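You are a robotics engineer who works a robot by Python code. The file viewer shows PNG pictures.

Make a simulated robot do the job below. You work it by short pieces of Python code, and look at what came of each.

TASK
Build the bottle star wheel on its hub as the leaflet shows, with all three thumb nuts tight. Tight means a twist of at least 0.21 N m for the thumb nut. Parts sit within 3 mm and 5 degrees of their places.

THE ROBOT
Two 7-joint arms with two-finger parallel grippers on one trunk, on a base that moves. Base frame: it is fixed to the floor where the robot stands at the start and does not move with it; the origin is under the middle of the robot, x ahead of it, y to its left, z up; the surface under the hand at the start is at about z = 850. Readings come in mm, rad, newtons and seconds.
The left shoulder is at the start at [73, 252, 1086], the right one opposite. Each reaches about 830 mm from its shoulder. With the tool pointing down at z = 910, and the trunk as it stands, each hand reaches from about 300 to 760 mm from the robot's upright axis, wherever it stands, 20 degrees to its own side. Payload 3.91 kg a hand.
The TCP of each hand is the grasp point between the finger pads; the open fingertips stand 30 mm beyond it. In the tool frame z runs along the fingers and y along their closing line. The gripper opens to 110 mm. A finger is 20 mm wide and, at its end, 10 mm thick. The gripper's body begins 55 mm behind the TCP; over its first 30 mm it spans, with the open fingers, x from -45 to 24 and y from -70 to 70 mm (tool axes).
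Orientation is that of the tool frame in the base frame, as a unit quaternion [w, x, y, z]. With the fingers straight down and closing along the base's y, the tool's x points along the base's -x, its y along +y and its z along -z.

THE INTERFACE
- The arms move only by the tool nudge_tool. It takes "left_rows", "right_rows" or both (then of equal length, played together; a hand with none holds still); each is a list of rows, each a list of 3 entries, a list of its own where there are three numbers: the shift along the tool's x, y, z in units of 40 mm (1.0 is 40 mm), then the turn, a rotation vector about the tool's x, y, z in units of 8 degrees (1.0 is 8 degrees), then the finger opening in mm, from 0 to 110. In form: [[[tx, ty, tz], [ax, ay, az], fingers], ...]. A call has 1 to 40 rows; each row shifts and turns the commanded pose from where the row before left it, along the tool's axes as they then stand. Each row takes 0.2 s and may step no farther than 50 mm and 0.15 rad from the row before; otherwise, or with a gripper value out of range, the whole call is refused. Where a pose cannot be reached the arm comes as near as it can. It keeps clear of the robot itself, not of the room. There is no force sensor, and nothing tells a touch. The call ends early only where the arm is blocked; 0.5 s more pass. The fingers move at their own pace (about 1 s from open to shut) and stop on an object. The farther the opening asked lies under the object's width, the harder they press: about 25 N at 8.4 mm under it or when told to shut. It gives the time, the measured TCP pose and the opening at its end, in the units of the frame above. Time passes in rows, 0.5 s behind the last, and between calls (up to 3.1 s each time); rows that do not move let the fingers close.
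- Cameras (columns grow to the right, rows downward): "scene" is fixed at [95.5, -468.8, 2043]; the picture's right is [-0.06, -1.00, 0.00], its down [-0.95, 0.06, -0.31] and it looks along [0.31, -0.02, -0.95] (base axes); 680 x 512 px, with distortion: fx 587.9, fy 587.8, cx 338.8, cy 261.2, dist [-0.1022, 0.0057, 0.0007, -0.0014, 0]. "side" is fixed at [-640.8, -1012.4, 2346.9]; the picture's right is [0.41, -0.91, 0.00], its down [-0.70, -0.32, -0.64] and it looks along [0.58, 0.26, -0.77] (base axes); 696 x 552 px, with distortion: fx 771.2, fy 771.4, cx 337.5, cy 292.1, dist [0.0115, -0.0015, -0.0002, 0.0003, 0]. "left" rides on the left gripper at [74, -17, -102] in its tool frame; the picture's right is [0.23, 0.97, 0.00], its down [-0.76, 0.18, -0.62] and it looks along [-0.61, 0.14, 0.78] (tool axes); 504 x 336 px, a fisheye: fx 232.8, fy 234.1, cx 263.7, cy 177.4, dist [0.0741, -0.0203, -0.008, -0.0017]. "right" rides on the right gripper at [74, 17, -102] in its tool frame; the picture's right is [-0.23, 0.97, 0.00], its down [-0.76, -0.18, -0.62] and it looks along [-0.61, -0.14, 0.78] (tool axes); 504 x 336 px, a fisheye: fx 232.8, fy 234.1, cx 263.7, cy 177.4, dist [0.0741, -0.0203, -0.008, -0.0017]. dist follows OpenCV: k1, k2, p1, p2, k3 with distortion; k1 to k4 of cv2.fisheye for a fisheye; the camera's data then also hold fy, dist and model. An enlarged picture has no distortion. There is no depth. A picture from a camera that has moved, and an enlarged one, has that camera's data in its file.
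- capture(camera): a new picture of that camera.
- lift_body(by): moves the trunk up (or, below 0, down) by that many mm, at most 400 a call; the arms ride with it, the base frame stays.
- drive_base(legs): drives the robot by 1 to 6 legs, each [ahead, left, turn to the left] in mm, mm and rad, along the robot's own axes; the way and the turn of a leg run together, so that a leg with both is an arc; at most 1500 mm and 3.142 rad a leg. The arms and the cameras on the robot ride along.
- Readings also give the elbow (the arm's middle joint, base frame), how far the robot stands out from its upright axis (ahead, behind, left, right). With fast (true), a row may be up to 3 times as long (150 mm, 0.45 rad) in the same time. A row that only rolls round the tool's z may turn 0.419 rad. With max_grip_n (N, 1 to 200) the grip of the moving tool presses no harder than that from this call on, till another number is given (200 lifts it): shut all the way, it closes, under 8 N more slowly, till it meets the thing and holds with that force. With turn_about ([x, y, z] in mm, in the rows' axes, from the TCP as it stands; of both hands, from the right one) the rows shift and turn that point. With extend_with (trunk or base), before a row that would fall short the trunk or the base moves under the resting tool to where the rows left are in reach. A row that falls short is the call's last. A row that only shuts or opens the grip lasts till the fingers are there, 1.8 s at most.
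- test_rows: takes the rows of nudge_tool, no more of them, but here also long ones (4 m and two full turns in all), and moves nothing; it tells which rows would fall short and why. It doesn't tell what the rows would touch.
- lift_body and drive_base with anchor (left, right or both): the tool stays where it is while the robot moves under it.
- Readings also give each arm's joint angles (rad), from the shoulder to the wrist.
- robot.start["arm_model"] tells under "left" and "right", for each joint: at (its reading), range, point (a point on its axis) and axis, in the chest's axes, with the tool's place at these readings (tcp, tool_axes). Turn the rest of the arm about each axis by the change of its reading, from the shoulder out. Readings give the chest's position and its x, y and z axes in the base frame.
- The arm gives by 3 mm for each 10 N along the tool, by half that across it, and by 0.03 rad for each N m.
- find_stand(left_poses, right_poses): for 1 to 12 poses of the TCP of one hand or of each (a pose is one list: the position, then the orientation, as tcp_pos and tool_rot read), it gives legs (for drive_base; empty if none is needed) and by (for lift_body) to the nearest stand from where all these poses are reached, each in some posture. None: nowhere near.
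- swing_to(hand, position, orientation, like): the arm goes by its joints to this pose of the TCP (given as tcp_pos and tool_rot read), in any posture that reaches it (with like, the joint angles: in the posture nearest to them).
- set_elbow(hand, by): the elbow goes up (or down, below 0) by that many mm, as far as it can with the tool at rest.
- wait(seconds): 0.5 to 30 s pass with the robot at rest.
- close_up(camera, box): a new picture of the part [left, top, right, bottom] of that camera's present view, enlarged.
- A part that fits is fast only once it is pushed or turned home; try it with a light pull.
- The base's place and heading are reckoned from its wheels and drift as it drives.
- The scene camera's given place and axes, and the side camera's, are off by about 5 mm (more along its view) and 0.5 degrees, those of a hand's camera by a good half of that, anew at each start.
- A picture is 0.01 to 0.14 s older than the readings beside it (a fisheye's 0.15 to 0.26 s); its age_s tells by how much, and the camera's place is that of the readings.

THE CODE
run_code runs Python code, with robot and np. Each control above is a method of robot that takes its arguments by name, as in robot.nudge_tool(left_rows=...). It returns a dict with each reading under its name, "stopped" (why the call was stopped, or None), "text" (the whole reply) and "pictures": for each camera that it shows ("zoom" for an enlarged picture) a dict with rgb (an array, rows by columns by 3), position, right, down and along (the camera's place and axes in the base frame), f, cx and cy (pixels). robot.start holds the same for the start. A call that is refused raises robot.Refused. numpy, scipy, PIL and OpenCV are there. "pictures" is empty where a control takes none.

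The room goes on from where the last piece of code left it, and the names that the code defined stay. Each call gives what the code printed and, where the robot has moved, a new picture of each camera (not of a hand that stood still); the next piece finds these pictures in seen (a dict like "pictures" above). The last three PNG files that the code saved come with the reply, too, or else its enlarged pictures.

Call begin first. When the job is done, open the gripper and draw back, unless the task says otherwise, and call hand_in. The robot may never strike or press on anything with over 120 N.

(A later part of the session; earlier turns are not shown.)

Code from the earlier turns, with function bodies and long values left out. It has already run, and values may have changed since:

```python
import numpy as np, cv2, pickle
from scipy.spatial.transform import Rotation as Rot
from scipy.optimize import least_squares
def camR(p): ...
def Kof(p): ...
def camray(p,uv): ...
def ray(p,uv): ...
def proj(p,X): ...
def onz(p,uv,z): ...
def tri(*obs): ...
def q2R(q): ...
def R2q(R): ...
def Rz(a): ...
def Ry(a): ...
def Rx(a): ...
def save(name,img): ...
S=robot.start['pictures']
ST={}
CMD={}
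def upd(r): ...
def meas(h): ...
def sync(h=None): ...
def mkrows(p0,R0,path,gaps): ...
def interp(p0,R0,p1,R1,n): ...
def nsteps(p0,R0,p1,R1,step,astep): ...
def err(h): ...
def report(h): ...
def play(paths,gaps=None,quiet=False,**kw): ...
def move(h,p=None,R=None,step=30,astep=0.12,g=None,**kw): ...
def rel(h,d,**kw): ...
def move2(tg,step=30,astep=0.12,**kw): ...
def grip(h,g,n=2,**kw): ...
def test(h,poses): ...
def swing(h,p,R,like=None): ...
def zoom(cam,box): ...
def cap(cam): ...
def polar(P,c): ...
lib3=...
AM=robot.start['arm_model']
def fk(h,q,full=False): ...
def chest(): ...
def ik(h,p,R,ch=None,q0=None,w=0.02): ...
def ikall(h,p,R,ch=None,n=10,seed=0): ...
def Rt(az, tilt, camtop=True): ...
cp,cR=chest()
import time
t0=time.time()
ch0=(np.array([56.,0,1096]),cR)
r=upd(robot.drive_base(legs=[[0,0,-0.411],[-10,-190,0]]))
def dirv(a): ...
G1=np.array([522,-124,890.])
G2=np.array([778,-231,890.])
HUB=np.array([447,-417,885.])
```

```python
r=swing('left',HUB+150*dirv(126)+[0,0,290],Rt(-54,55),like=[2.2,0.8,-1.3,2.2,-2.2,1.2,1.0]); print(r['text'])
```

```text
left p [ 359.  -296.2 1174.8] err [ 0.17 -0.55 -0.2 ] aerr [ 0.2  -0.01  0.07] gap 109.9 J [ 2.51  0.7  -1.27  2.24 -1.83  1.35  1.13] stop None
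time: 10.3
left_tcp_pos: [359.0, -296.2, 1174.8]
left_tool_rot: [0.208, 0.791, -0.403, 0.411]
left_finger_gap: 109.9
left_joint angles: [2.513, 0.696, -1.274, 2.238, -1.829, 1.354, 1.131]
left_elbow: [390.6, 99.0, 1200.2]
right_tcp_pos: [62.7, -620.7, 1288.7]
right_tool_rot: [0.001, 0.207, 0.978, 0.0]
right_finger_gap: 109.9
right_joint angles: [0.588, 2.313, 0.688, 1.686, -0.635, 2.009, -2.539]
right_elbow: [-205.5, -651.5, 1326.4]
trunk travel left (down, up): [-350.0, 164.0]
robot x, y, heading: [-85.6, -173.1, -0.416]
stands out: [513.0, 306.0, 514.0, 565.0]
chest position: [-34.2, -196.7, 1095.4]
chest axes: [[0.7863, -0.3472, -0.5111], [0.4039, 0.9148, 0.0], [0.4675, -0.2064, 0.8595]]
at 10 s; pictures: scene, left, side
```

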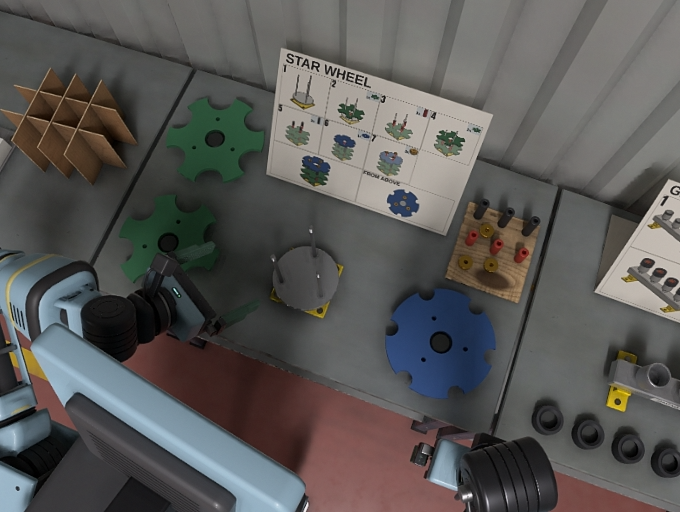

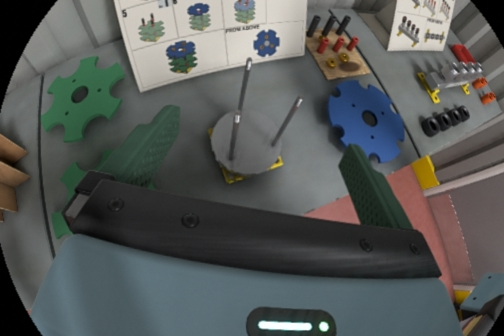

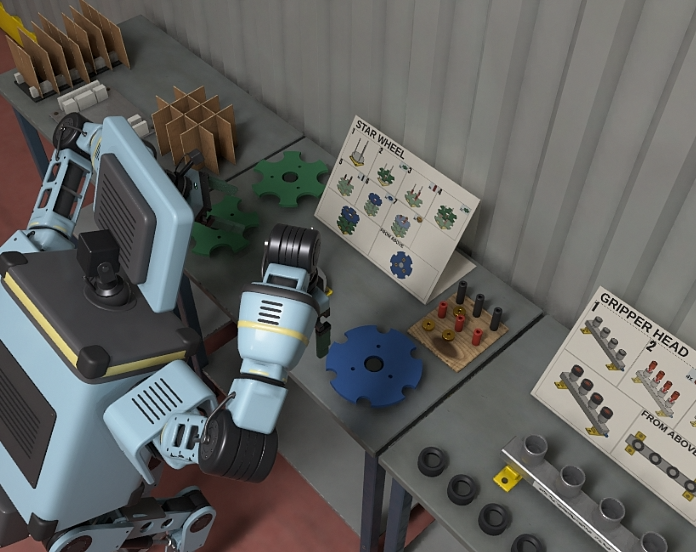

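```python
lib4 = r'''
CAMN={'left':(np.array([74,-17,-102.]),),'right':(np.array([74,17,-102.]),)}
def zoomat(cam,X,hw=42,base=None):
    b=base if base is not None else cap(cam)
    uv=proj(b,X); H,W=b['rgb'].shape[:2]
    u=np.clip(uv[0],hw,W-hw); v=np.clip(uv[1],hw,H-hw)
    return zoom(cam,[u-hw,v-hw,u+hw,v+hw])
def crop(z,X,hw=60,s=3,mark=True):
    uv=proj(z,X) if len(X)==3 else np.array(X,float)
    x0,y0=int(round(uv[0]))-hw,int(round(uv[1]))-hw
    M=np.array([[s,0,-s*x0+(s-1)/2],[0,s,-s*y0+(s-1)/2]],float)
    im=cv2.warpAffine(z['rgb'],M,(2*hw*s,2*hw*s),flags=cv2.INTER_CUBIC)
    if mark:
        c=M@np.r_[uv,1]; cv2.drawMarker(im,(int(c[0]),int(c[1])),(255,0,0),cv2.MARKER_CROSS,8,1)
    cv2.putText(im,f'{x0},{y0}',(2,12),0,0.45,(255,255,0),1)
    return im
def mosaic(ims,cols,name):
    h=max(i.shape[0] for i in ims); w=max(i.shape[1] for i in ims); rows=-(-len(ims)//cols)
    M=np.zeros((rows*h,cols*w,3),np.uint8)
    for k,i in enumerate(ims): M[k//cols*h:k//cols*h+i.shape[0],k%cols*w:k%cols*w+i.shape[1]]=i
    save(name,M)
'''
open('lib4.py','w').write(lib4); exec(lib4)
STUD=np.array([[494.6,-437.3,1045],[442.8,-366.4,1045],[406,-447.9,1045]])
move('left',HUB+105*dirv(126)+[0,0,205],Rt(-54,55))
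b=cap('left'); p,R=meas('left')
print(R.T@(b['position']-p), (R.T@camR(b)).T)
zz=[zoomat('left',X,42,b) for X in STUD]
mosaic([z['rgb'] for z in zz],3,'m.png')
for z,X in zip(zz,STUD): print(proj(z,X),z['f'],z['cx'],z['cy'])
```

```text
left p [ 386.5 -331.7 1090.2] err [1.22 0.35 0.2 ] aerr [ 0.2  -0.01  0.07] gap 109.9 J [ 2.32  0.65 -1.4   2.24 -2.11  1.28  1.18] stop None
[  75.72  -16.38 -103.43] [[ 0.23  0.97 -0.  ]
 [-0.76  0.18 -0.62]
 [-0.61  0.14  0.78]]
[259.79 267.98] 999.0 329.5 920.5
[263.58 271.44] 1253.4 439.3 640.2
[228.75 276.98] 1138.1 -71.9 727.1
at 12 s; pictures: scene, left, side, m.png
```

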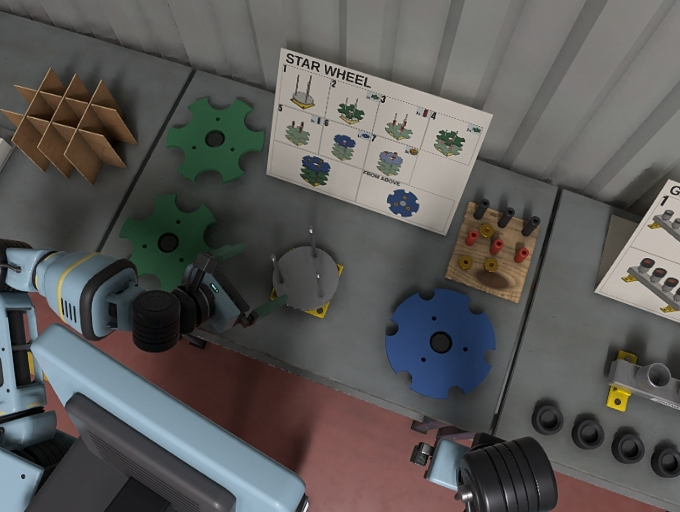

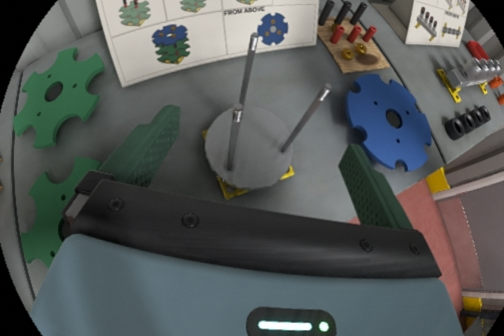

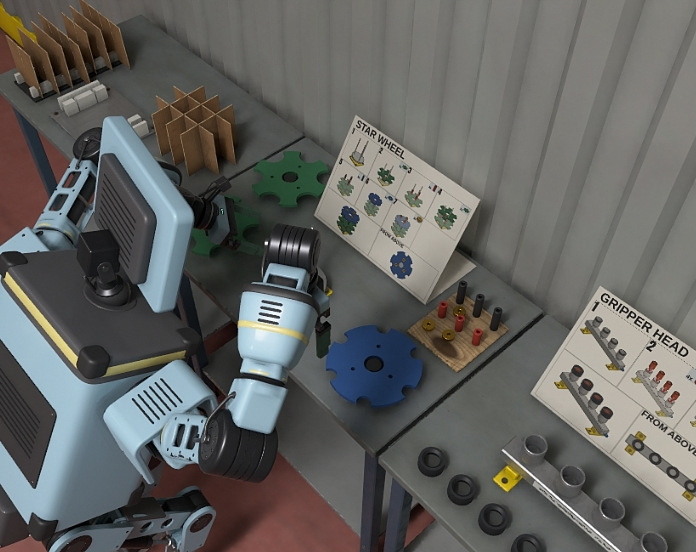

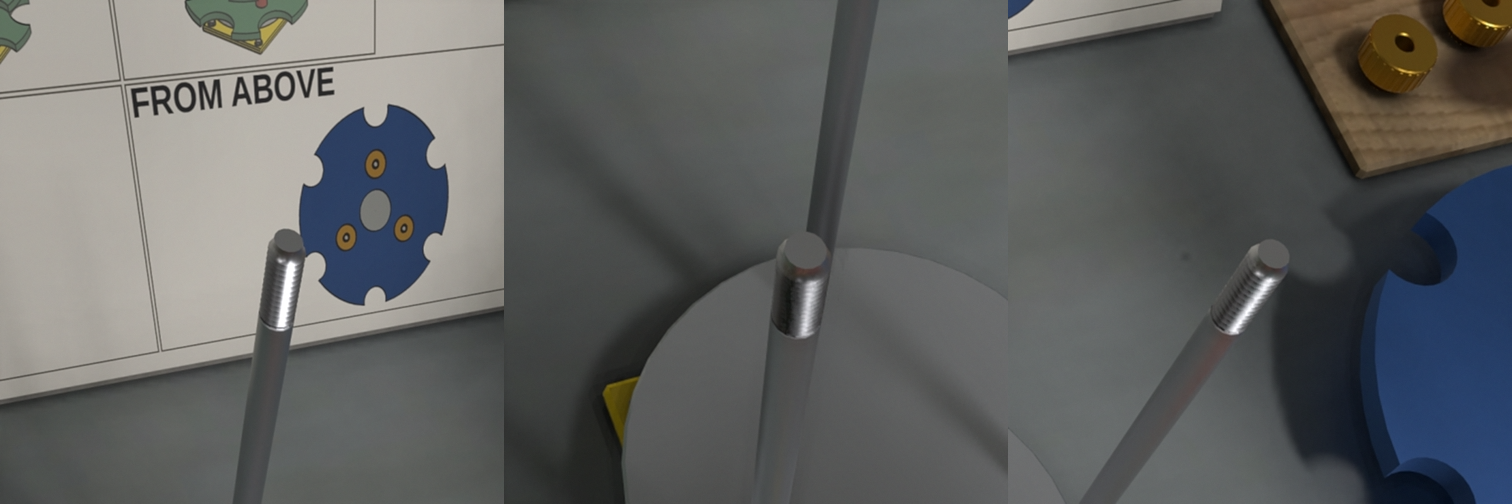

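```python
lib5 = r'''
from scipy.ndimage import map_coordinates, gaussian_filter
from scipy.optimize import minimize
def ortho(z,X,half,res,Rp=None):
    n=int(round(half/res)); g=np.arange(-n,n+1)*res
    Rp=np.eye(3) if Rp is None else Rp
    a,b=np.meshgrid(g,g)   # columns: x, rows: y
    P=np.array(X,float)+a[...,None]*Rp[:,0]+b[...,None]*Rp[:,1]
    uv=proj(z,P.reshape(-1,3)).reshape(a.shape+(2,)).astype(np.float32)
    return cv2.remap(z['rgb'],uv[...,0],uv[...,1],cv2.INTER_CUBIC,borderMode=cv2.BORDER_REPLICATE),n
def fitcirc(z,X,r,search=5,res=0.08,Rp=None,rtol=0.0,sig=0.14,pw=0.5):
    Rp=np.eye(3) if Rp is None else Rp
    im,n=ortho(z,X,r+search+1.5,res,Rp)
    f=np.log(im.astype(float)+12)
    gx=np.stack([gaussian_filter(f[...,c],sig/res,order=(0,1)) for c in range(3)],-1)/res
    gy=np.stack([gaussian_filter(f[...,c],sig/res,order=(1,0)) for c in range(3)],-1)/res
    th=np.linspace(0,2*np.pi,72,endpoint=False); cs,sn=np.cos(th),np.sin(th)
    m=int(search/res); acc=np.zeros((2*m+1,2*m+1))
    for c,s in zip(cs,sn):
        dx,dy=int(round(r*c/res)),int(round(r*s/res))
        sl=(slice(n+dy-m,n+dy+m+1),slice(n+dx-m,n+dx+m+1))
        rad=np.linalg.norm(gx[sl]*c+gy[sl]*s,axis=-1); tan=np.linalg.norm(-gx[sl]*s+gy[sl]*c,axis=-1)
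        acc+=np.maximum(rad-1.5*tan,0)**pw
    iy,ix=np.unravel_index(acc.argmax(),acc.shape)
    def sc(v):
        rr=r+(rtol*np.tanh(v[2]/rtol) if rtol else 0)
        co=[n+(v[1]+rr*sn)/res,n+(v[0]+rr*cs)/res]
        ax=np.stack([map_coordinates(gx[...,c],co,order=1) for c in range(3)],-1); ay=np.stack([map_coordinates(gy[...,c],co,order=1) for c in range(3)],-1)
        return -np.mean(np.linalg.norm(ax*cs[:,None]+ay*sn[:,None],axis=-1)**pw)
    v0=np.array([(ix-m)*res,(iy-m)*res,0.])
    s=minimize(sc,v0,method='Nelder-Mead',options=dict(initial_simplex=np.vstack([v0,v0+np.eye(3)*0.1]),xatol=.005,fatol=1e-5))
    v=s.x; rr=r+(rtol*np.tanh(v[2]/rtol) if rtol else 0)
    C=np.array(X,float)+v[0]*Rp[:,0]+v[1]*Rp[:,1]
    vis=im.copy()
    for c,s_ in zip(cs[::4],sn[::4]): cv2.circle(vis,(int(round(n+(v[0]+rr*c)/res)),int(round(n+(v[1]+rr*s_)/res))),1,(255,0,255),-1)
    k=int((r+2)/res); cx,cy=int(n+v[0]/res),int(n+v[1]/res)
    vis=cv2.resize(cv2.getRectSubPix(vis,(2*k,2*k),(cx,cy)),(160,160),interpolation=cv2.INTER_AREA)
    vis=np.clip(vis.astype(float)*1.5,0,255).astype(np.uint8)
    return dict(C=C,uv=proj(z,C),r=rr,score=-s.fun,vis=vis)
'''
open('lib5.py','w').write(lib5); exec(lib5)
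ims=[]
for z,uv in zip(zz,[(287,241),(805-504,251),(1271-1008,254)]):
    X=onz(z,uv,1045); f=fitcirc(z,X,3.0,search=1.5,rtol=0.6); print(X,f['C'],f['r'],f['score']); ims.append(f['vis'])
V=[dict(zs=zz,tool=meas('left'))]
move('left',HUB+40*dirv(126)+[0,0,235],Rt(-54,35))
b=cap('left'); z2=[zoomat('left',X,42,b) for X in STUD]
mosaic([z['rgb'] for z in z2],3,'m.png'); mosaic(ims,3,'f.png')
```

```text
[ 496.37 -447.42 1045.  ] [ 496.37 -447.84 1045.  ] 3.145383466172167 1.1831071335550074
[ 441.7 -373.1 1045. ] [ 441.8  -373.29 1045.  ] 3.159528012011372 0.9581832938437636
[ 404.89 -457.29 1045.  ] [ 404.7  -457.78 1045.  ] 3.1802163003758657 1.0214333382151706
left p [ 425.2 -385.6 1122.7] err [ 1.71 -0.96  2.7 ] aerr [-0.03 -0.02 -0.15] gap 109.9 J [ 2.43  0.39 -1.39  1.7  -1.68  1.41  0.83] stop None
at 13 s; pictures: scene, left, side, m.png, f.png
```

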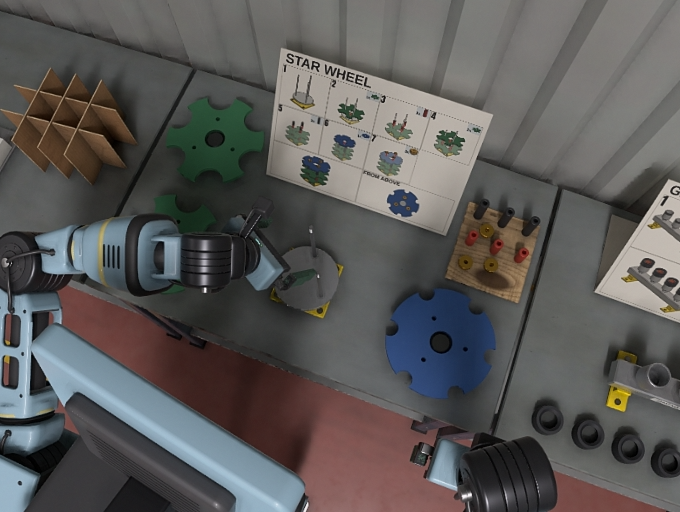

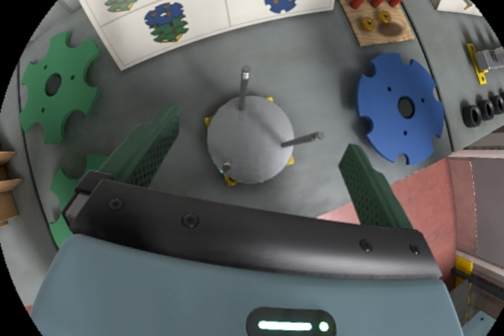

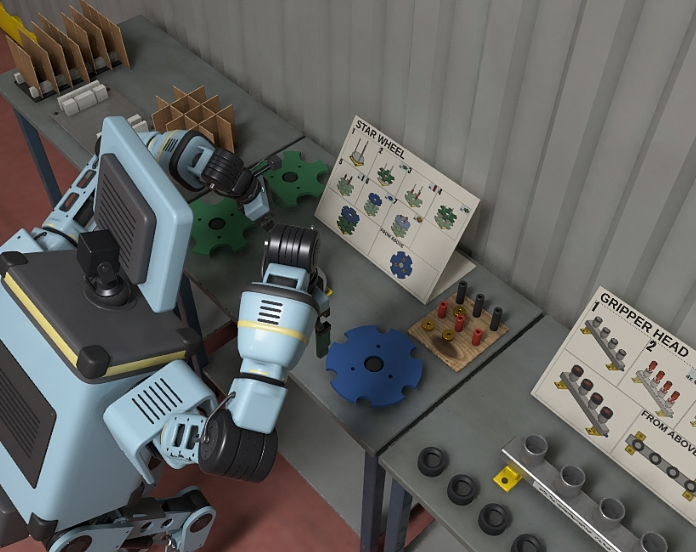

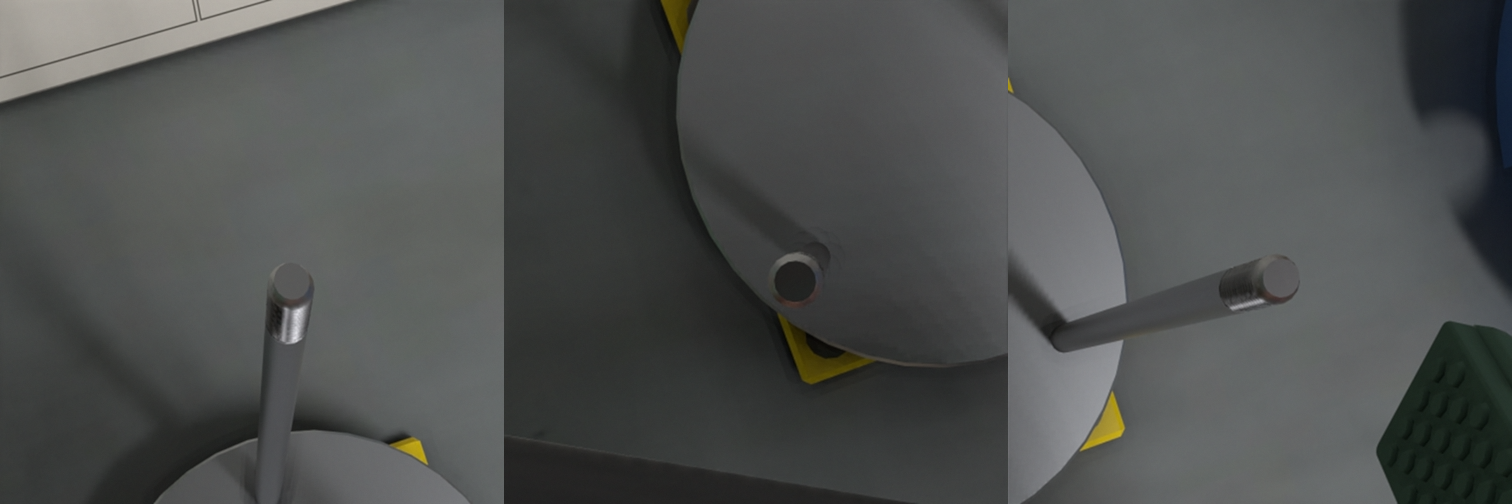

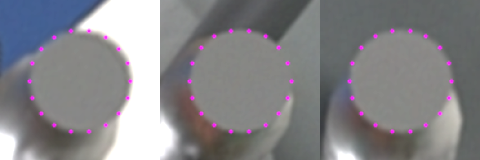

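```python
uvA=[(287,241),(301,251),(263,254)]; uvB=[(291,282),(291,281),(272,273)]
for i in range(3):
    X,e=tri((zz[i],uvA[i]),(z2[i],uvB[i])); print(X,e); STUD[i]=X
V.append(dict(zs=z2,tool=meas('left')))
r=upd(robot.wait(seconds=1)); report('left')
r=grip('left',110,n=1)
r=grip('left',110,n=1)
def view(h,pts,hw=42):
    b=cap(h); return dict(zs=[zoomat(h,X,hw,b) for X in pts],tool=meas(h),base=b,J=np.array(ST[h+'_joint angles']))
for p,R in [(HUB+90*dirv(100)+[0,0,230],Rt(-80,45)),(HUB+90*dirv(160)+[0,0,230],Rt(-20,45)),(HUB+80*dirv(126)+[0,0,300],Rt(-54,50)),(HUB+100*dirv(126)+40*dirv(36)+[0,0,215],Rt(-54,62)),(HUB+70*dirv(126)-50*dirv(36)+[0,0,225],Rt(-54,50))]:
    move('left',p,R); V.append(view('left',STUD))
ims=[]
for v in V:
    v['f']=[fitcirc(z,X,3.1,search=4,rtol=0.3) for z,X in zip(v['zs'],STUD)]
    print([f['C'][:2]-X[:2] for f,X in zip(v['f'],STUD)]); ims+=[f['vis'] for f in v['f']]
mosaic(ims,9,'f.png')
```

```text
[ 488.58 -437.73 1055.39] [0.31 0.31]
[ 437.3  -367.8  1055.72] [0.17 0.17]
[ 402.83 -447.79 1054.75] [0.43 0.43]
left p [ 425.3 -385.3 1122.5] err [ 1.81 -0.66  2.5 ] aerr [-0.18 -0.07 -0.17] gap 109.9 J [ 2.43  0.39 -1.39  1.7  -1.68  1.41  0.83] stop None
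left p [ 425.4 -385.3 1122.5] err [ 1.91 -0.66  2.5 ] aerr [-0.18 -0.07 -0.17] gap 109.9 J [ 2.43  0.39 -1.39  1.7  -1.68  1.41  0.83] stop None
left p [ 425.4 -385.3 1122.5] err [ 1.91 -0.66  2.5 ] aerr [-0.18 -0.07 -0.17] gap 109.9 J [ 2.43  0.39 -1.39  1.7  -1.68  1.41  0.83] stop None
left p [ 431.1 -329.4 1114.9] err [-0.27 -1.03 -0.1 ] aerr [-0.07 -0.12  0.32] gap 109.9 J [ 2.25  0.68 -1.24  1.88 -1.54  1.17  0.28] stop None
left p [ 361.8 -386.8 1116.9] err [-0.63 -0.58  1.9 ] aerr [ 0.11  0.19 -0.05] gap 109.9 J [ 2.51  0.18 -1.46  1.86 -1.92  1.76  1.68] stop None
left p [ 398.1 -352.6 1185. ] err [-1.88 -0.32  0.  ] aerr [-0.05 -0.23 -0.19] gap 109.9 J [ 2.47  0.52 -1.27  1.94 -1.81  1.38  0.97] stop None
left p [ 419.9 -313.8 1099.6] err [-0.68 -1.21 -0.4 ] aerr [-0.05 -0.26  0.08] gap 109.9 J [ 2.25  0.76 -1.35  2.25 -2.23  1.17  1.11] stop None
left p [ 364.8 -389.  1109.9] err [-0.6   0.76 -0.1 ] aerr [-0.13  0.28 -0.06] gap 109.9 J [ 2.36  0.42 -1.36  2.05 -2.01  1.36  1.18] stop None
[array([ 0.26, -0.22]), array([ 0.22, -0.08]), array([ 0.15, -0.11])]
[array([-0.16, -0.33]), array([-0.1 , -0.07]), array([-1. ,  0.1])]
[array([-2.24, -0.48]), array([-2.38,  1.39]), array([-4.22,  0.39])]
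[array([1.23, 2.69]), array([-0.4 ,  2.34]), array([0.5, 1.6])]
[array([-1.44,  0.16]), array([-0.98,  1.57]), array([-2.62,  1.47])]
[array([-1.49,  3.38]), array([-1.37,  4.12]), array([-1.61,  4.39])]
[array([-1.23, -1.  ]), array([-4.11, -2.05]), array([-1.6 , -1.14])]
at 22 s; pictures: scene, left, side, f.png
```

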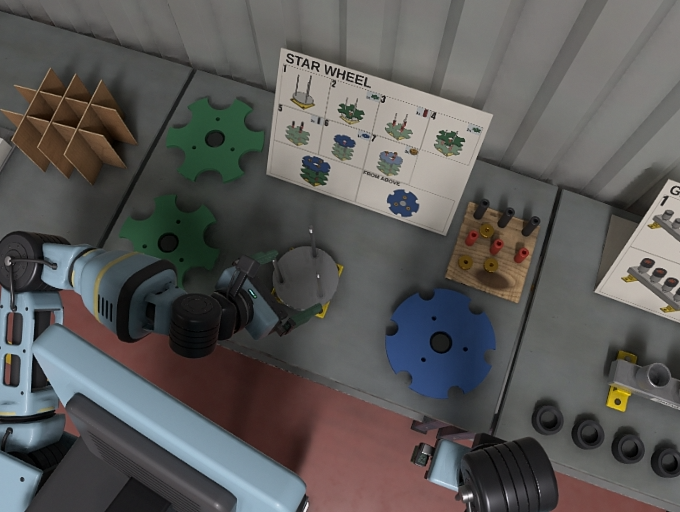

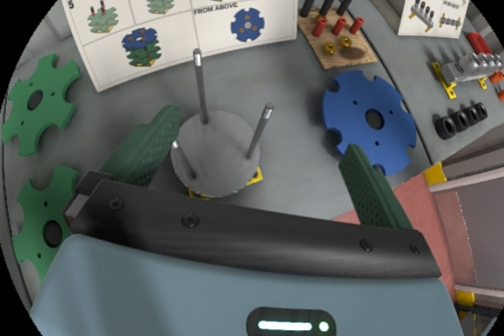

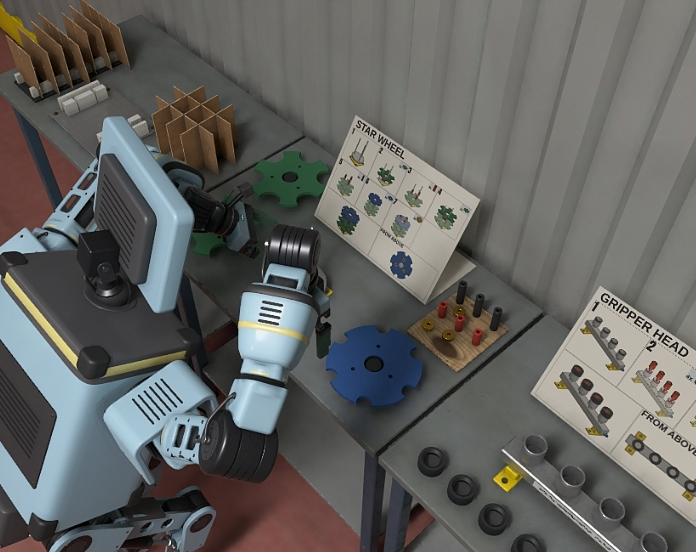

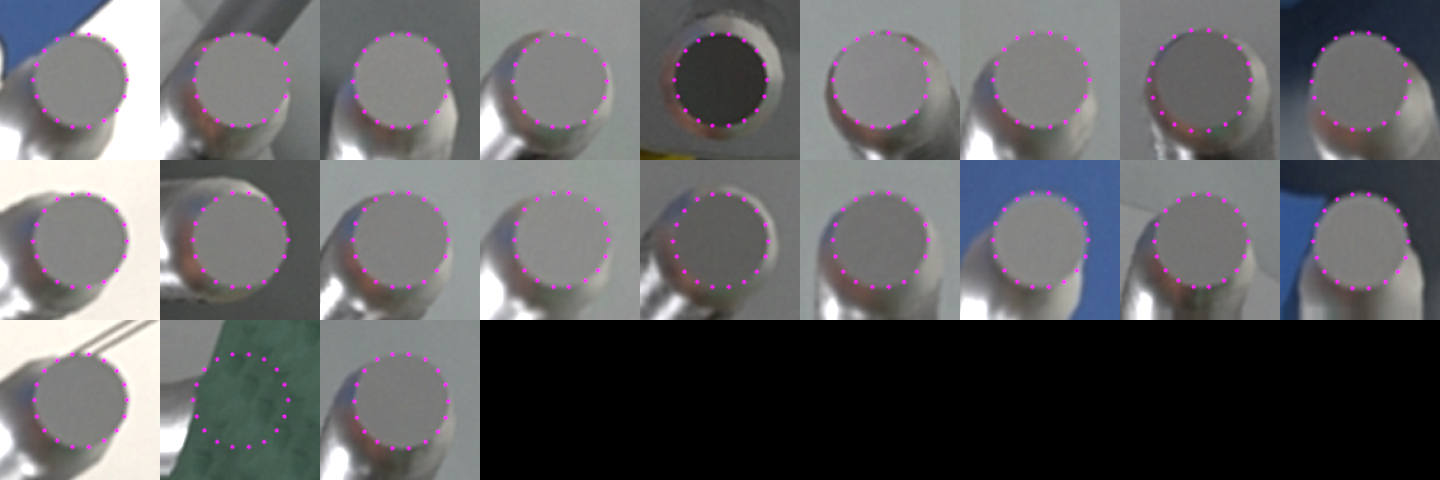

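```python
for v in V:
    p,R=v['tool']; z=v['zs'][0]
    print(R.T@(z['position']-p), np.degrees(Rot.from_matrix(R.T@camR(z)).as_rotvec()))
obs=[]
for k,v in enumerate(V):
    for i,(z,f) in enumerate(zip(v['zs'],v['f'])):
        if (k,i)==(6,1): continue
        obs.append((k,i,camray(z,f['uv'])[0]))
def solve(use_he=True,wp=0.3,wr=0.003):
    def res(x):
        dp,dr=x[:3],x[3:6]; X=x[6:15].reshape(3,3); out=[]
        for k,i,d in obs:
            z=V[k]['zs'][0]; Rc=camR(z); o=z['position']+Rc@dp; Rc=Rc@Rot.from_rotvec(dr).as_matrix()
            w=Rc.T@(X[i]-o); out+=list((w-d*(w@d))[:3])
        out+=list(dp/3*0.5)+list(dr/0.005*0.5)
        return np.array(out)
    s=least_squares(res,np.r_[np.zeros(6),STUD.ravel()]); return s
s=solve(); print(s.x[:3],np.degrees(s.x[3:6])); X=s.x[6:].reshape(3,3); print(X, [np.linalg.norm(X[i]-X[i-1]) for i in range(3)])
e=s.fun[:-6].reshape(-1,3)
for (k,i,d),ee in zip(obs,e): print(k,i,camR(V[k]['zs'][0])@ee, 'cmd err')
```

```text
[  75.72  -16.38 -103.43] [-32.62 -25.84  73.74]
[  73.31  -16.15 -103.34] [-32.58 -25.93  73.71]
[  74.49  -16.93 -105.12] [-32.78 -25.66  73.88]
[  72.07  -16.67 -103.72] [-32.39 -25.87  73.8 ]
[  72.67  -16.98 -104.22] [-32.55 -25.83  73.68]
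[  73.35  -17.84 -103.46] [-32.71 -25.88  73.97]
[  72.81  -16.25 -102.34] [-32.32 -25.85  73.74]
[-1.8   6.95  1.57] [ 0.52  0.08 -0.4 ]
[[ 487.07 -433.85 1051.25]
 [ 434.57 -362.77 1050.14]
 [ 399.45 -444.17 1050.78]] [np.float64(88.23390573860632), np.float64(88.37303828813828), np.float64(88.65718867911781)]
0 0 [-0.81  0.24 -0.81] cmd err
0 1 [-1.19  1.32 -1.14] cmd err
0 2 [-1.94  0.37 -0.72] cmd err
1 0 [0.17 0.1  0.01] cmd err
1 1 [0.42 0.09 0.  ] cmd err
1 2 [ 0.51  0.03 -0.11] cmd err
2 0 [-0.13  0.42 -0.33] cmd err
2 1 [ 0.09 -0.37  0.12] cmd err
2 2 [ 0.99  0.05 -0.28] cmd err
3 0 [-0.56 -0.88 -0.09] cmd err
3 1 [ 0.65 -0.03  0.32] cmd err
3 2 [-0.16  0.42 -0.23] cmd err
4 0 [0.79 0.41 0.1 ] cmd err
4 1 [0.05 0.03 0.  ] cmd err
4 2 [ 0.83 -0.49  0.28] cmd err
5 0 [ 0.04 -0.94  1.08] cmd err
5 1 [-0.02 -1.03  0.7 ] cmd err
5 2 [-0.42 -1.27  1.49] cmd err
6 0 [0.5  0.65 0.05] cmd err
6 2 [ 0.19  0.88 -0.43] cmd err
at 22 s; pictures: none, as the robot has not moved
```

```python
cmds=[(HUB+105*dirv(126)+[0,0,205],Rt(-54,55)),(HUB+40*dirv(126)+[0,0,235],Rt(-54,35)),(HUB+90*dirv(100)+[0,0,230],Rt(-80,45)),(HUB+90*dirv(160)+[0,0,230],Rt(-20,45)),(HUB+80*dirv(126)+[0,0,300],Rt(-54,50)),(HUB+100*dirv(126)+40*dirv(36)+[0,0,215],Rt(-54,62)),(HUB+70*dirv(126)-50*dirv(36)+[0,0,225],Rt(-54,50))]
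for v,c in zip(V,cmds): v['cmd']=c
Rc0=Rot.from_matrix([v['tool'][1].T@camR(v['zs'][0]) for v in V]).mean().as_matrix(); pc0=np.array([74,-17,-102.])
def toolpose(v,mode):
    if mode=='cmd': return v['cmd']
    if mode=='tool': return v['tool']
    z=v['zs'][0]; R=camR(z)@Rc0.T; p=z['position']-R@pc0
    if mode=='pic': return p,R
    L=[(p,R),v['tool']]+([v['cmd']] if mode=='all' else [])
    return np.mean([a for a,b in L],0),Rot.from_matrix([b for a,b in L]).mean().as_matrix()
for mode in ('cmd','tool','pic','avg','all'):
    TP=[toolpose(v,mode) for v in V]
    def res(x):
        dp,dr=x[:3],x[3:6]; X=x[6:15].reshape(3,3); out=[]
        for k,i,d in obs:
            p,R=TP[k]; o=p+R@(pc0+dp); Rc=R@Rc0@Rot.from_rotvec(dr).as_matrix()
            w=Rc.T@(X[i]-o); out+=list((w-d*(w@d))[:3])
        out+=list(dp/3*0.5)+list(dr/0.005*0.5)
        return np.array(out)
    s=least_squares(res,np.r_[np.zeros(6),STUD.ravel()]); X=s.x[6:].reshape(3,3)
    print(mode,'rms',np.sqrt((s.fun[:-6]**2).sum()/len(obs)).round(2),s.x[:3],np.degrees(s.x[3:6]),X.mean(0),np.array([np.linalg.norm(X[i]-X[i-1]) for i in range(3)]))
for v in V:
    print(toolpose(v,'tool')[0]-v['cmd'][0],toolpose(v,'pic')[0]-v['cmd'][0], np.degrees(Rot.from_matrix(toolpose(v,'tool')[1]@v['cmd'][1].T).as_rotvec()),np.degrees(Rot.from_matrix(toolpose(v,'pic')[1]@v['cmd'][1].T).as_rotvec()))
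```

```text
cmd rms 1.0 [-1.8  -3.56 -6.66] [-0.29  0.45 -0.83] [ 442.   -412.08 1053.3 ] [88.35 88.27 88.84]
tool rms 0.8 [-5.77 -1.06 -3.22] [ 0.09 -0.31 -0.16] [ 442.46 -413.46 1048.73] [88.66 89.01 89.31]
pic rms 1.12 [-6.65 -0.3  -3.11] [ 0.52  0.08 -0.4 ] [ 440.36 -413.6  1050.72] [88.23 88.37 88.66]
avg rms 0.86 [-6.22 -0.69 -3.17] [ 0.31 -0.12 -0.28] [ 441.41 -413.52 1049.73] [88.45 88.69 88.99]
all rms 0.81 [-4.75 -1.66 -4.34] [ 0.11  0.08 -0.46] [ 441.61 -413.04 1050.94] [88.41 88.54 88.93]
[1.22 0.35 0.2 ] [0.47 0.14 2.42] [ 0.2  -0.01  0.07] [0.2  0.05 0.08]
[ 1.71 -0.96  2.7 ] [ 0.18 -0.2   3.4 ] [-0.03 -0.02 -0.15] [ 0.05  0.01 -0.08]
[-0.27 -1.03 -0.1 ] [-1.15  0.73  2.51] [-0.07 -0.12  0.32] [-0.12  0.06  0.13]
[-0.63 -0.58  1.9 ] [-2.89  0.19  1.76] [ 0.11  0.19 -0.05] [0.19 0.07 0.02]
[-1.88 -0.32  0.  ] [-3.43  1.68  0.41] [-0.05 -0.23 -0.19] [-0.08 -0.18 -0.1 ]
[-0.68 -1.21 -0.4 ] [-1.08  0.74 -0.4 ] [-0.05 -0.26  0.08] [ 0.07 -0.28 -0.12]
[-0.6   0.76 -0.1 ] [-1.37  1.09 -0.76] [-0.13  0.28 -0.06] [-0.17  0.11  0.1 ]
at 22 s; pictures: none, as the robot has not moved
```

```python
_play=play
def view(h,pts,hw=42):
    b=cap(h); return dict(zs=[zoomat(h,X,hw,b) for X in pts],tool=meas(h),base=b,cmd=CMD[h],J=np.array(ST[h+'_joint angles']))
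move('left',G1+105*dirv(126)+[0,0,230],Rt(-54,55))
move('left',G1+105*dirv(126)+[0,0,100],Rt(-54,55),g=60)
grip('left',60)
za=zoom('left',[150,40,380,270])
zs1=zoom('scene',[250,205,363,290]); zs2=zoom('side',[240,215,356,307])
save('a.png',za['rgb']); mosaic([zs1['rgb'],zs2['rgb']],2,'b.png')
```

```text
left p [ 463.   -36.4 1121.2] err [2.72 2.65 1.2 ] aerr [ 0.06  0.17 -0.05] gap 109.9 J [ 2.15  1.62 -1.08  2.26 -1.39  1.03  0.2 ] stop None
left p [458.8 -41.  988.1] err [-1.48 -1.95 -1.9 ] aerr [ 0.27  0.35 -0.  ] gap 60.0 J [ 1.93  1.74 -1.33  2.4  -1.69  0.65  0.23] stop None
left p [459.3 -41.9 990.7] err [-0.98 -2.85  0.7 ] aerr [0.15 0.01 0.16] gap 60.0 J [ 1.94  1.74 -1.33  2.4  -1.69  0.65  0.23] stop None
at 30 s; pictures: scene, left, side, a.png, b.png
```

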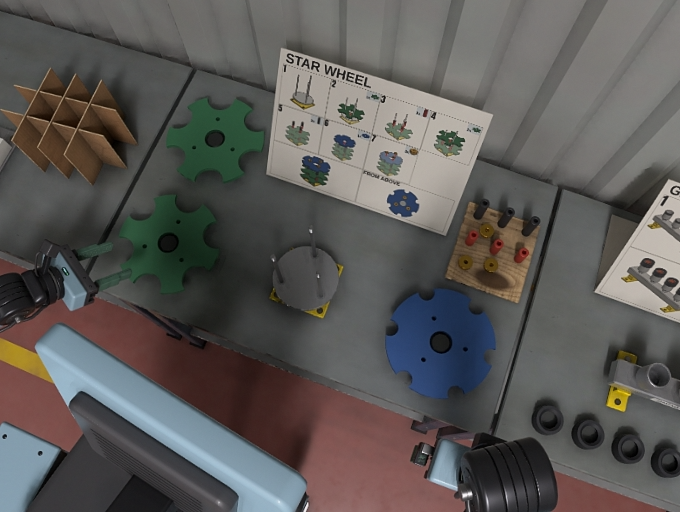

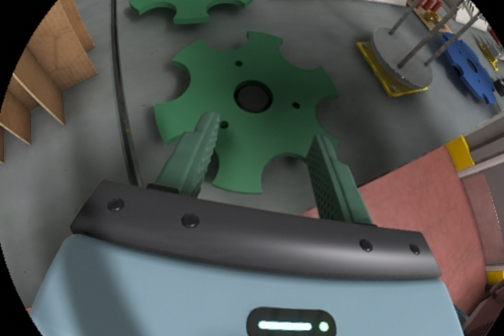

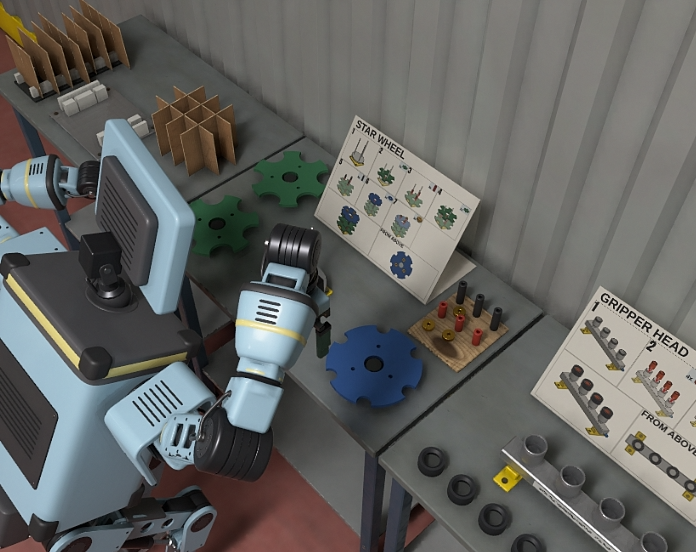

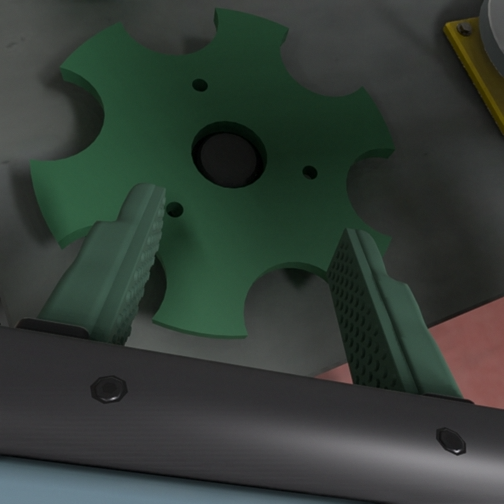

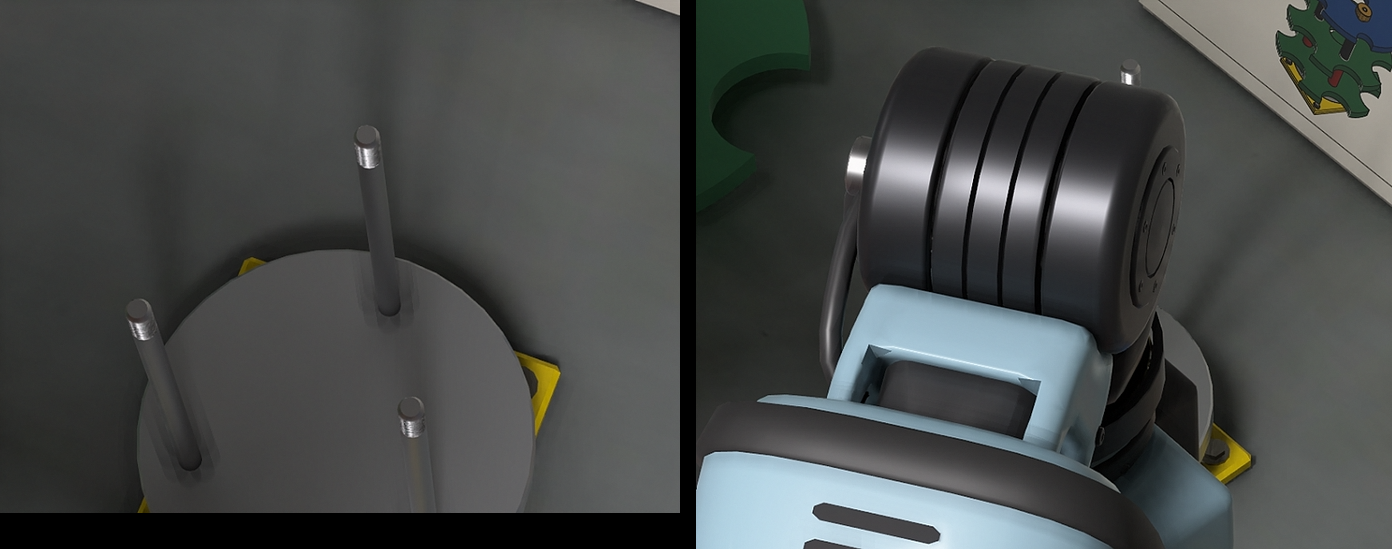

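```python
BL=np.array([292.,-684,890])
r=swing('right',[230,-740,1130],Rt(0,55),like=[2.2,0.8,-1.3,2.2,-2.2,1.2,1.0]); print(r['text'])
SCB=[255,215,368,300]; SDB=[240,215,356,307]
zs1=zoom('scene',SCB); zs2=zoom('side',SDB)
mosaic([zs1['rgb'],zs2['rgb']],2,'b.png')
```

```text
right p [ 228.9 -739.9 1130.2] err [-1.1  0.1  0.2] aerr [-0.15 -0.03  0.05] gap 109.9 J [ 0.7   2.07  0.01  2.01 -1.    0.56 -0.06] stop None
time: 33.4
left_tcp_pos: [459.2, -41.7, 990.7]
left_tool_rot: [0.208, 0.791, -0.402, 0.411]
left_finger_gap: 60.0
left_joint angles: [1.939, 1.738, -1.328, 2.396, -1.684, 0.651, 0.225]
left_elbow: [195.3, 343.4, 1088.6]
right_tcp_pos: [228.9, -739.9, 1130.2]
right_tool_rot: [0.001, 0.887, 0.001, 0.462]
right_finger_gap: 109.9
right_joint angles: [0.703, 2.068, 0.005, 2.007, -1.002, 0.559, -0.061]
right_elbow: [-230.9, -706.0, 1241.7]
trunk travel left (down, up): [-343.0, 172.0]
robot x, y, heading: [-85.6, -173.1, -0.416]
stands out: [570.0, 308.0, 654.0, 622.0]
chest position: [-32.4, -195.6, 1088.4]
chest axes: [[0.7821, -0.3454, -0.5187], [0.4039, 0.9148, -0.0001], [0.4745, -0.2094, 0.855]]
at 33 s; pictures: scene, right, side, b.png
```

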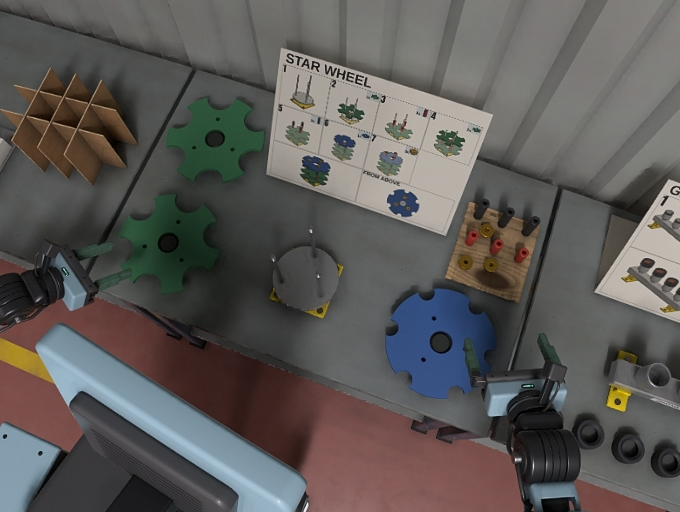

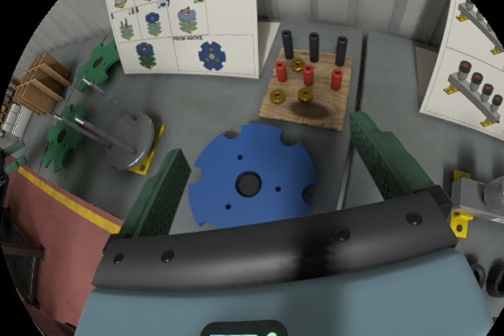

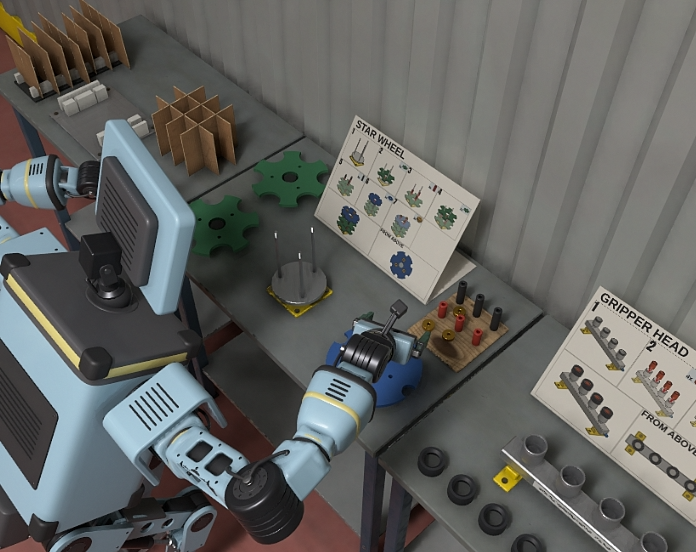

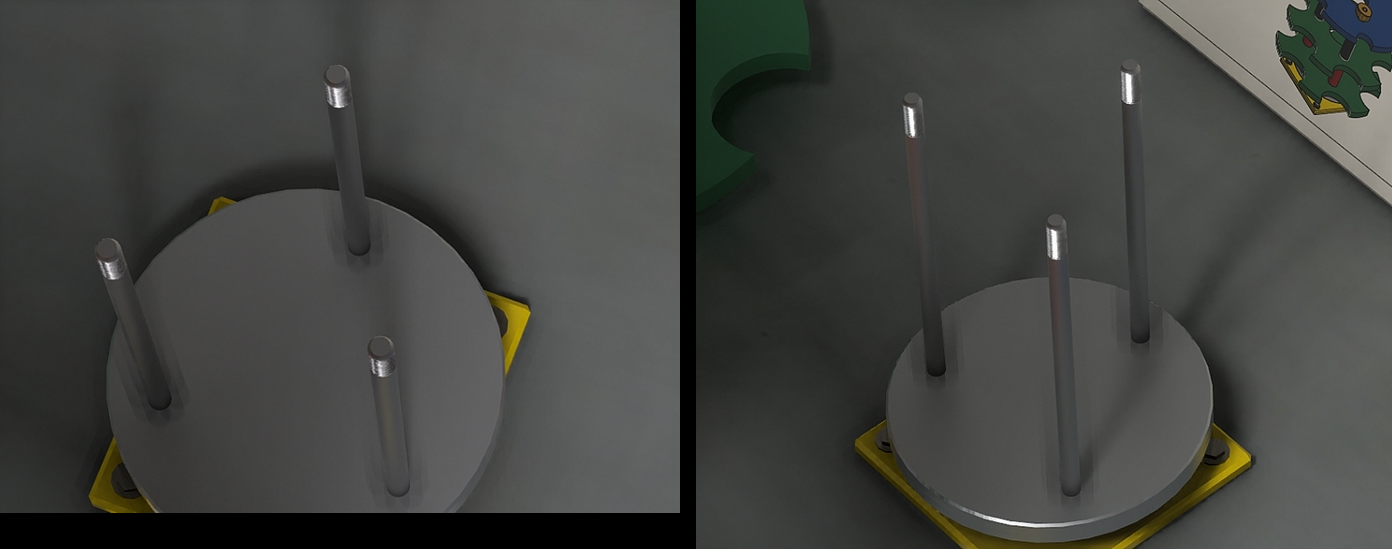

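```python
def avgzoom(cam,box,n=3):
    zs=[zoom(cam,box) for _ in range(n)]; z=zs[0]; z['rgb']=np.mean([a['rgb'] for a in zs],0).round().astype(np.uint8); return z
zs1=avgzoom('scene',SCB); zs2=avgzoom('side',SDB)
ims=[]; SF=[]; SUV=[]
for a,b in [((336,75),(1130-696,67)),((108,249),(912-696,100)),((381,346),(1056-696,221))]:
    X,e=tri((zs1,a),(zs2,b))
    f1=fitcirc(zs1,onz(zs1,a,X[2]),3.0,search=0.8,sig=0.25); f2=fitcirc(zs2,onz(zs2,b,X[2]),3.0,search=0.8,sig=0.25)
    X,e=tri((zs1,f1['uv']),(zs2,f2['uv'])); print(X,e,f1['uv'],f2['uv']); ims+=[f1['vis'],f2['vis']]; SF.append(X); SUV.append((f1['uv'],f2['uv']))
SF=np.array(SF); print(SF.mean(0),polar(SF,SF.mean(0)))
def stereo(pts,r,search=4,hw=56,guess=None,sig=0.25,rtol=0.3):
    c=np.mean(pts,0); out=[]; ims=[]
    za=zoomat('scene',c,hw,S['scene']); zb=zoomat('side',c,hw,S['side'])
    for X in pts:
        f1=fitcirc(za,X,r,search=search,sig=sig,rtol=rtol,res=0.12); f2=fitcirc(zb,X,r,search=search,sig=sig,rtol=rtol,res=0.12)
        X,e=tri((za,f1['uv']),(zb,f2['uv'])); out.append(X); ims+=[f1['vis'],f2['vis']]
        print('  ',X,e,round(f1['r'],2),round(f2['r'],2))
    return np.array(out),ims
def holes(c,a,r=50): return np.array([np.array(c)+r*dirv(a+120*k) for k in range(3)])
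for c,a in [(G2,-6.7),(BL,10.2)]:
    P,i2=stereo(holes(c,a),4.9,search=9); ims+=i2; print(P.mean(0),polar(P,P.mean(0)))
mosaic(ims,6,'f.png')
```

```text
[ 486.56 -441.45 1055.87] [0.59 0.59] [335.74  73.46] [431.8   67.26]
[ 435.13 -372.22 1058.04] [1.31 1.31] [106.19 247.63] [215.35  97.4 ]
[ 400.   -451.24 1058.28] [1.32 1.32] [379.95 346.41] [359.05 219.43]
[ 440.56 -421.64 1057.39] [[  50.09  -23.3 ]
 [  49.72   96.28]
 [  50.22 -143.88]]
   [ 825.65 -237.9   894.11] [0.53 0.53] 4.75 4.7
   [ 756.29 -186.27  894.21] [0.61 0.61] 4.76 4.72
   [ 746.09 -271.89  894.13] [0.6 0.6] 4.76 4.73
[ 776.01 -232.02  894.15] [[  49.99   -6.75]
 [  49.82  113.32]
 [  49.85 -126.88]]
   [ 343.53 -676.94  894.72] [4.03 4.03] 4.76 4.89
   [ 258.   -642.52  890.7 ] [3.23 3.23] 4.75 4.65
   [ 275.31 -729.99  895.  ] [1.14 1.14] 4.6 4.76
[ 292.28 -683.15  893.47] [[  51.63    6.91]
 [  53.16  130.16]
 [  49.82 -109.91]]
at 33 s; pictures: f.png
```

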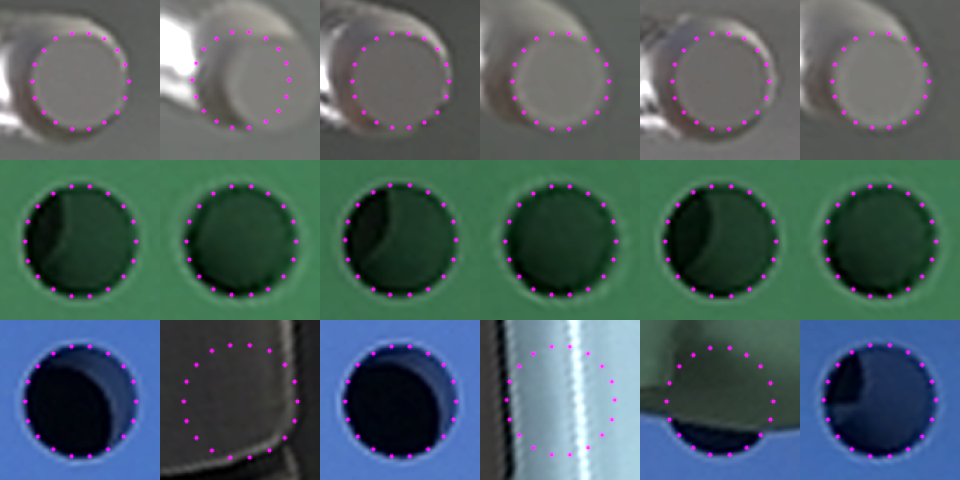

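```python
X=onz(zs1,SUV[0][0],1058.15)
off=np.mean([SUV[k][1]-proj(zs2,onz(zs1,SUV[k][0],SF[k][2])) for k in (1,2)],0)
g=proj(zs2,X)+off; f2=fitcirc(zs2,onz(zs2,g,1058.15),3.0,search=0.2,sig=0.2); print(g,f2['uv'])
SUV[0]=(SUV[0][0],g); SF[0],e=tri((zs1,SUV[0][0]),(zs2,g)); print(SF,e,polar(SF,SF.mean(0)))
HE={'left':[pc0.copy(),Rc0.copy()]}
def toolcam(z,h='left'):
    t=dict(z); t['position']=HE[h][0]; t['right'],t['down'],t['along']=HE[h][1].T; return t
def drawpts(z,P,im=None,col=(255,0,255),closed=True):
    im=z['rgb'].copy() if im is None else im
    uv=proj(z,np.array(P,float)); cv2.polylines(im,[np.round(uv*16).astype(np.int32)],closed,col,1,cv2.LINE_AA,4); return im
ims=[]; FZ=[]
b=cap('left')
for s in (-1,1):
    uv=proj(toolcam(b),[0,s*30,15]); z=zoom('left',[uv[0]-42,uv[1]-42,uv[0]+42,uv[1]+42]); t=toolcam(z); FZ.append(t)
    im=np.clip(z['rgb']*1.8,0,255).astype(np.uint8)
    im=drawpts(t,[[10,s*30,-20],[10,s*30,30],[-10,s*30,30],[-10,s*30,-20]],im); im=drawpts(t,[[10,s*30,30],[10,s*40,30],[10,s*40,0]],im,closed=False); ims.append(im)
mosaic(ims,2,'a.png')
```

```text
[434.56  63.87] [433.62  63.86]
[[ 486.32 -442.05 1057.85]
 [ 435.13 -372.22 1058.04]
 [ 400.   -451.24 1058.28]] [1.33 1.33] [[  50.09  -23.8 ]
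 [  49.91   96.16]
 [  50.04 -144.  ]]
at 33 s; pictures: a.png
```

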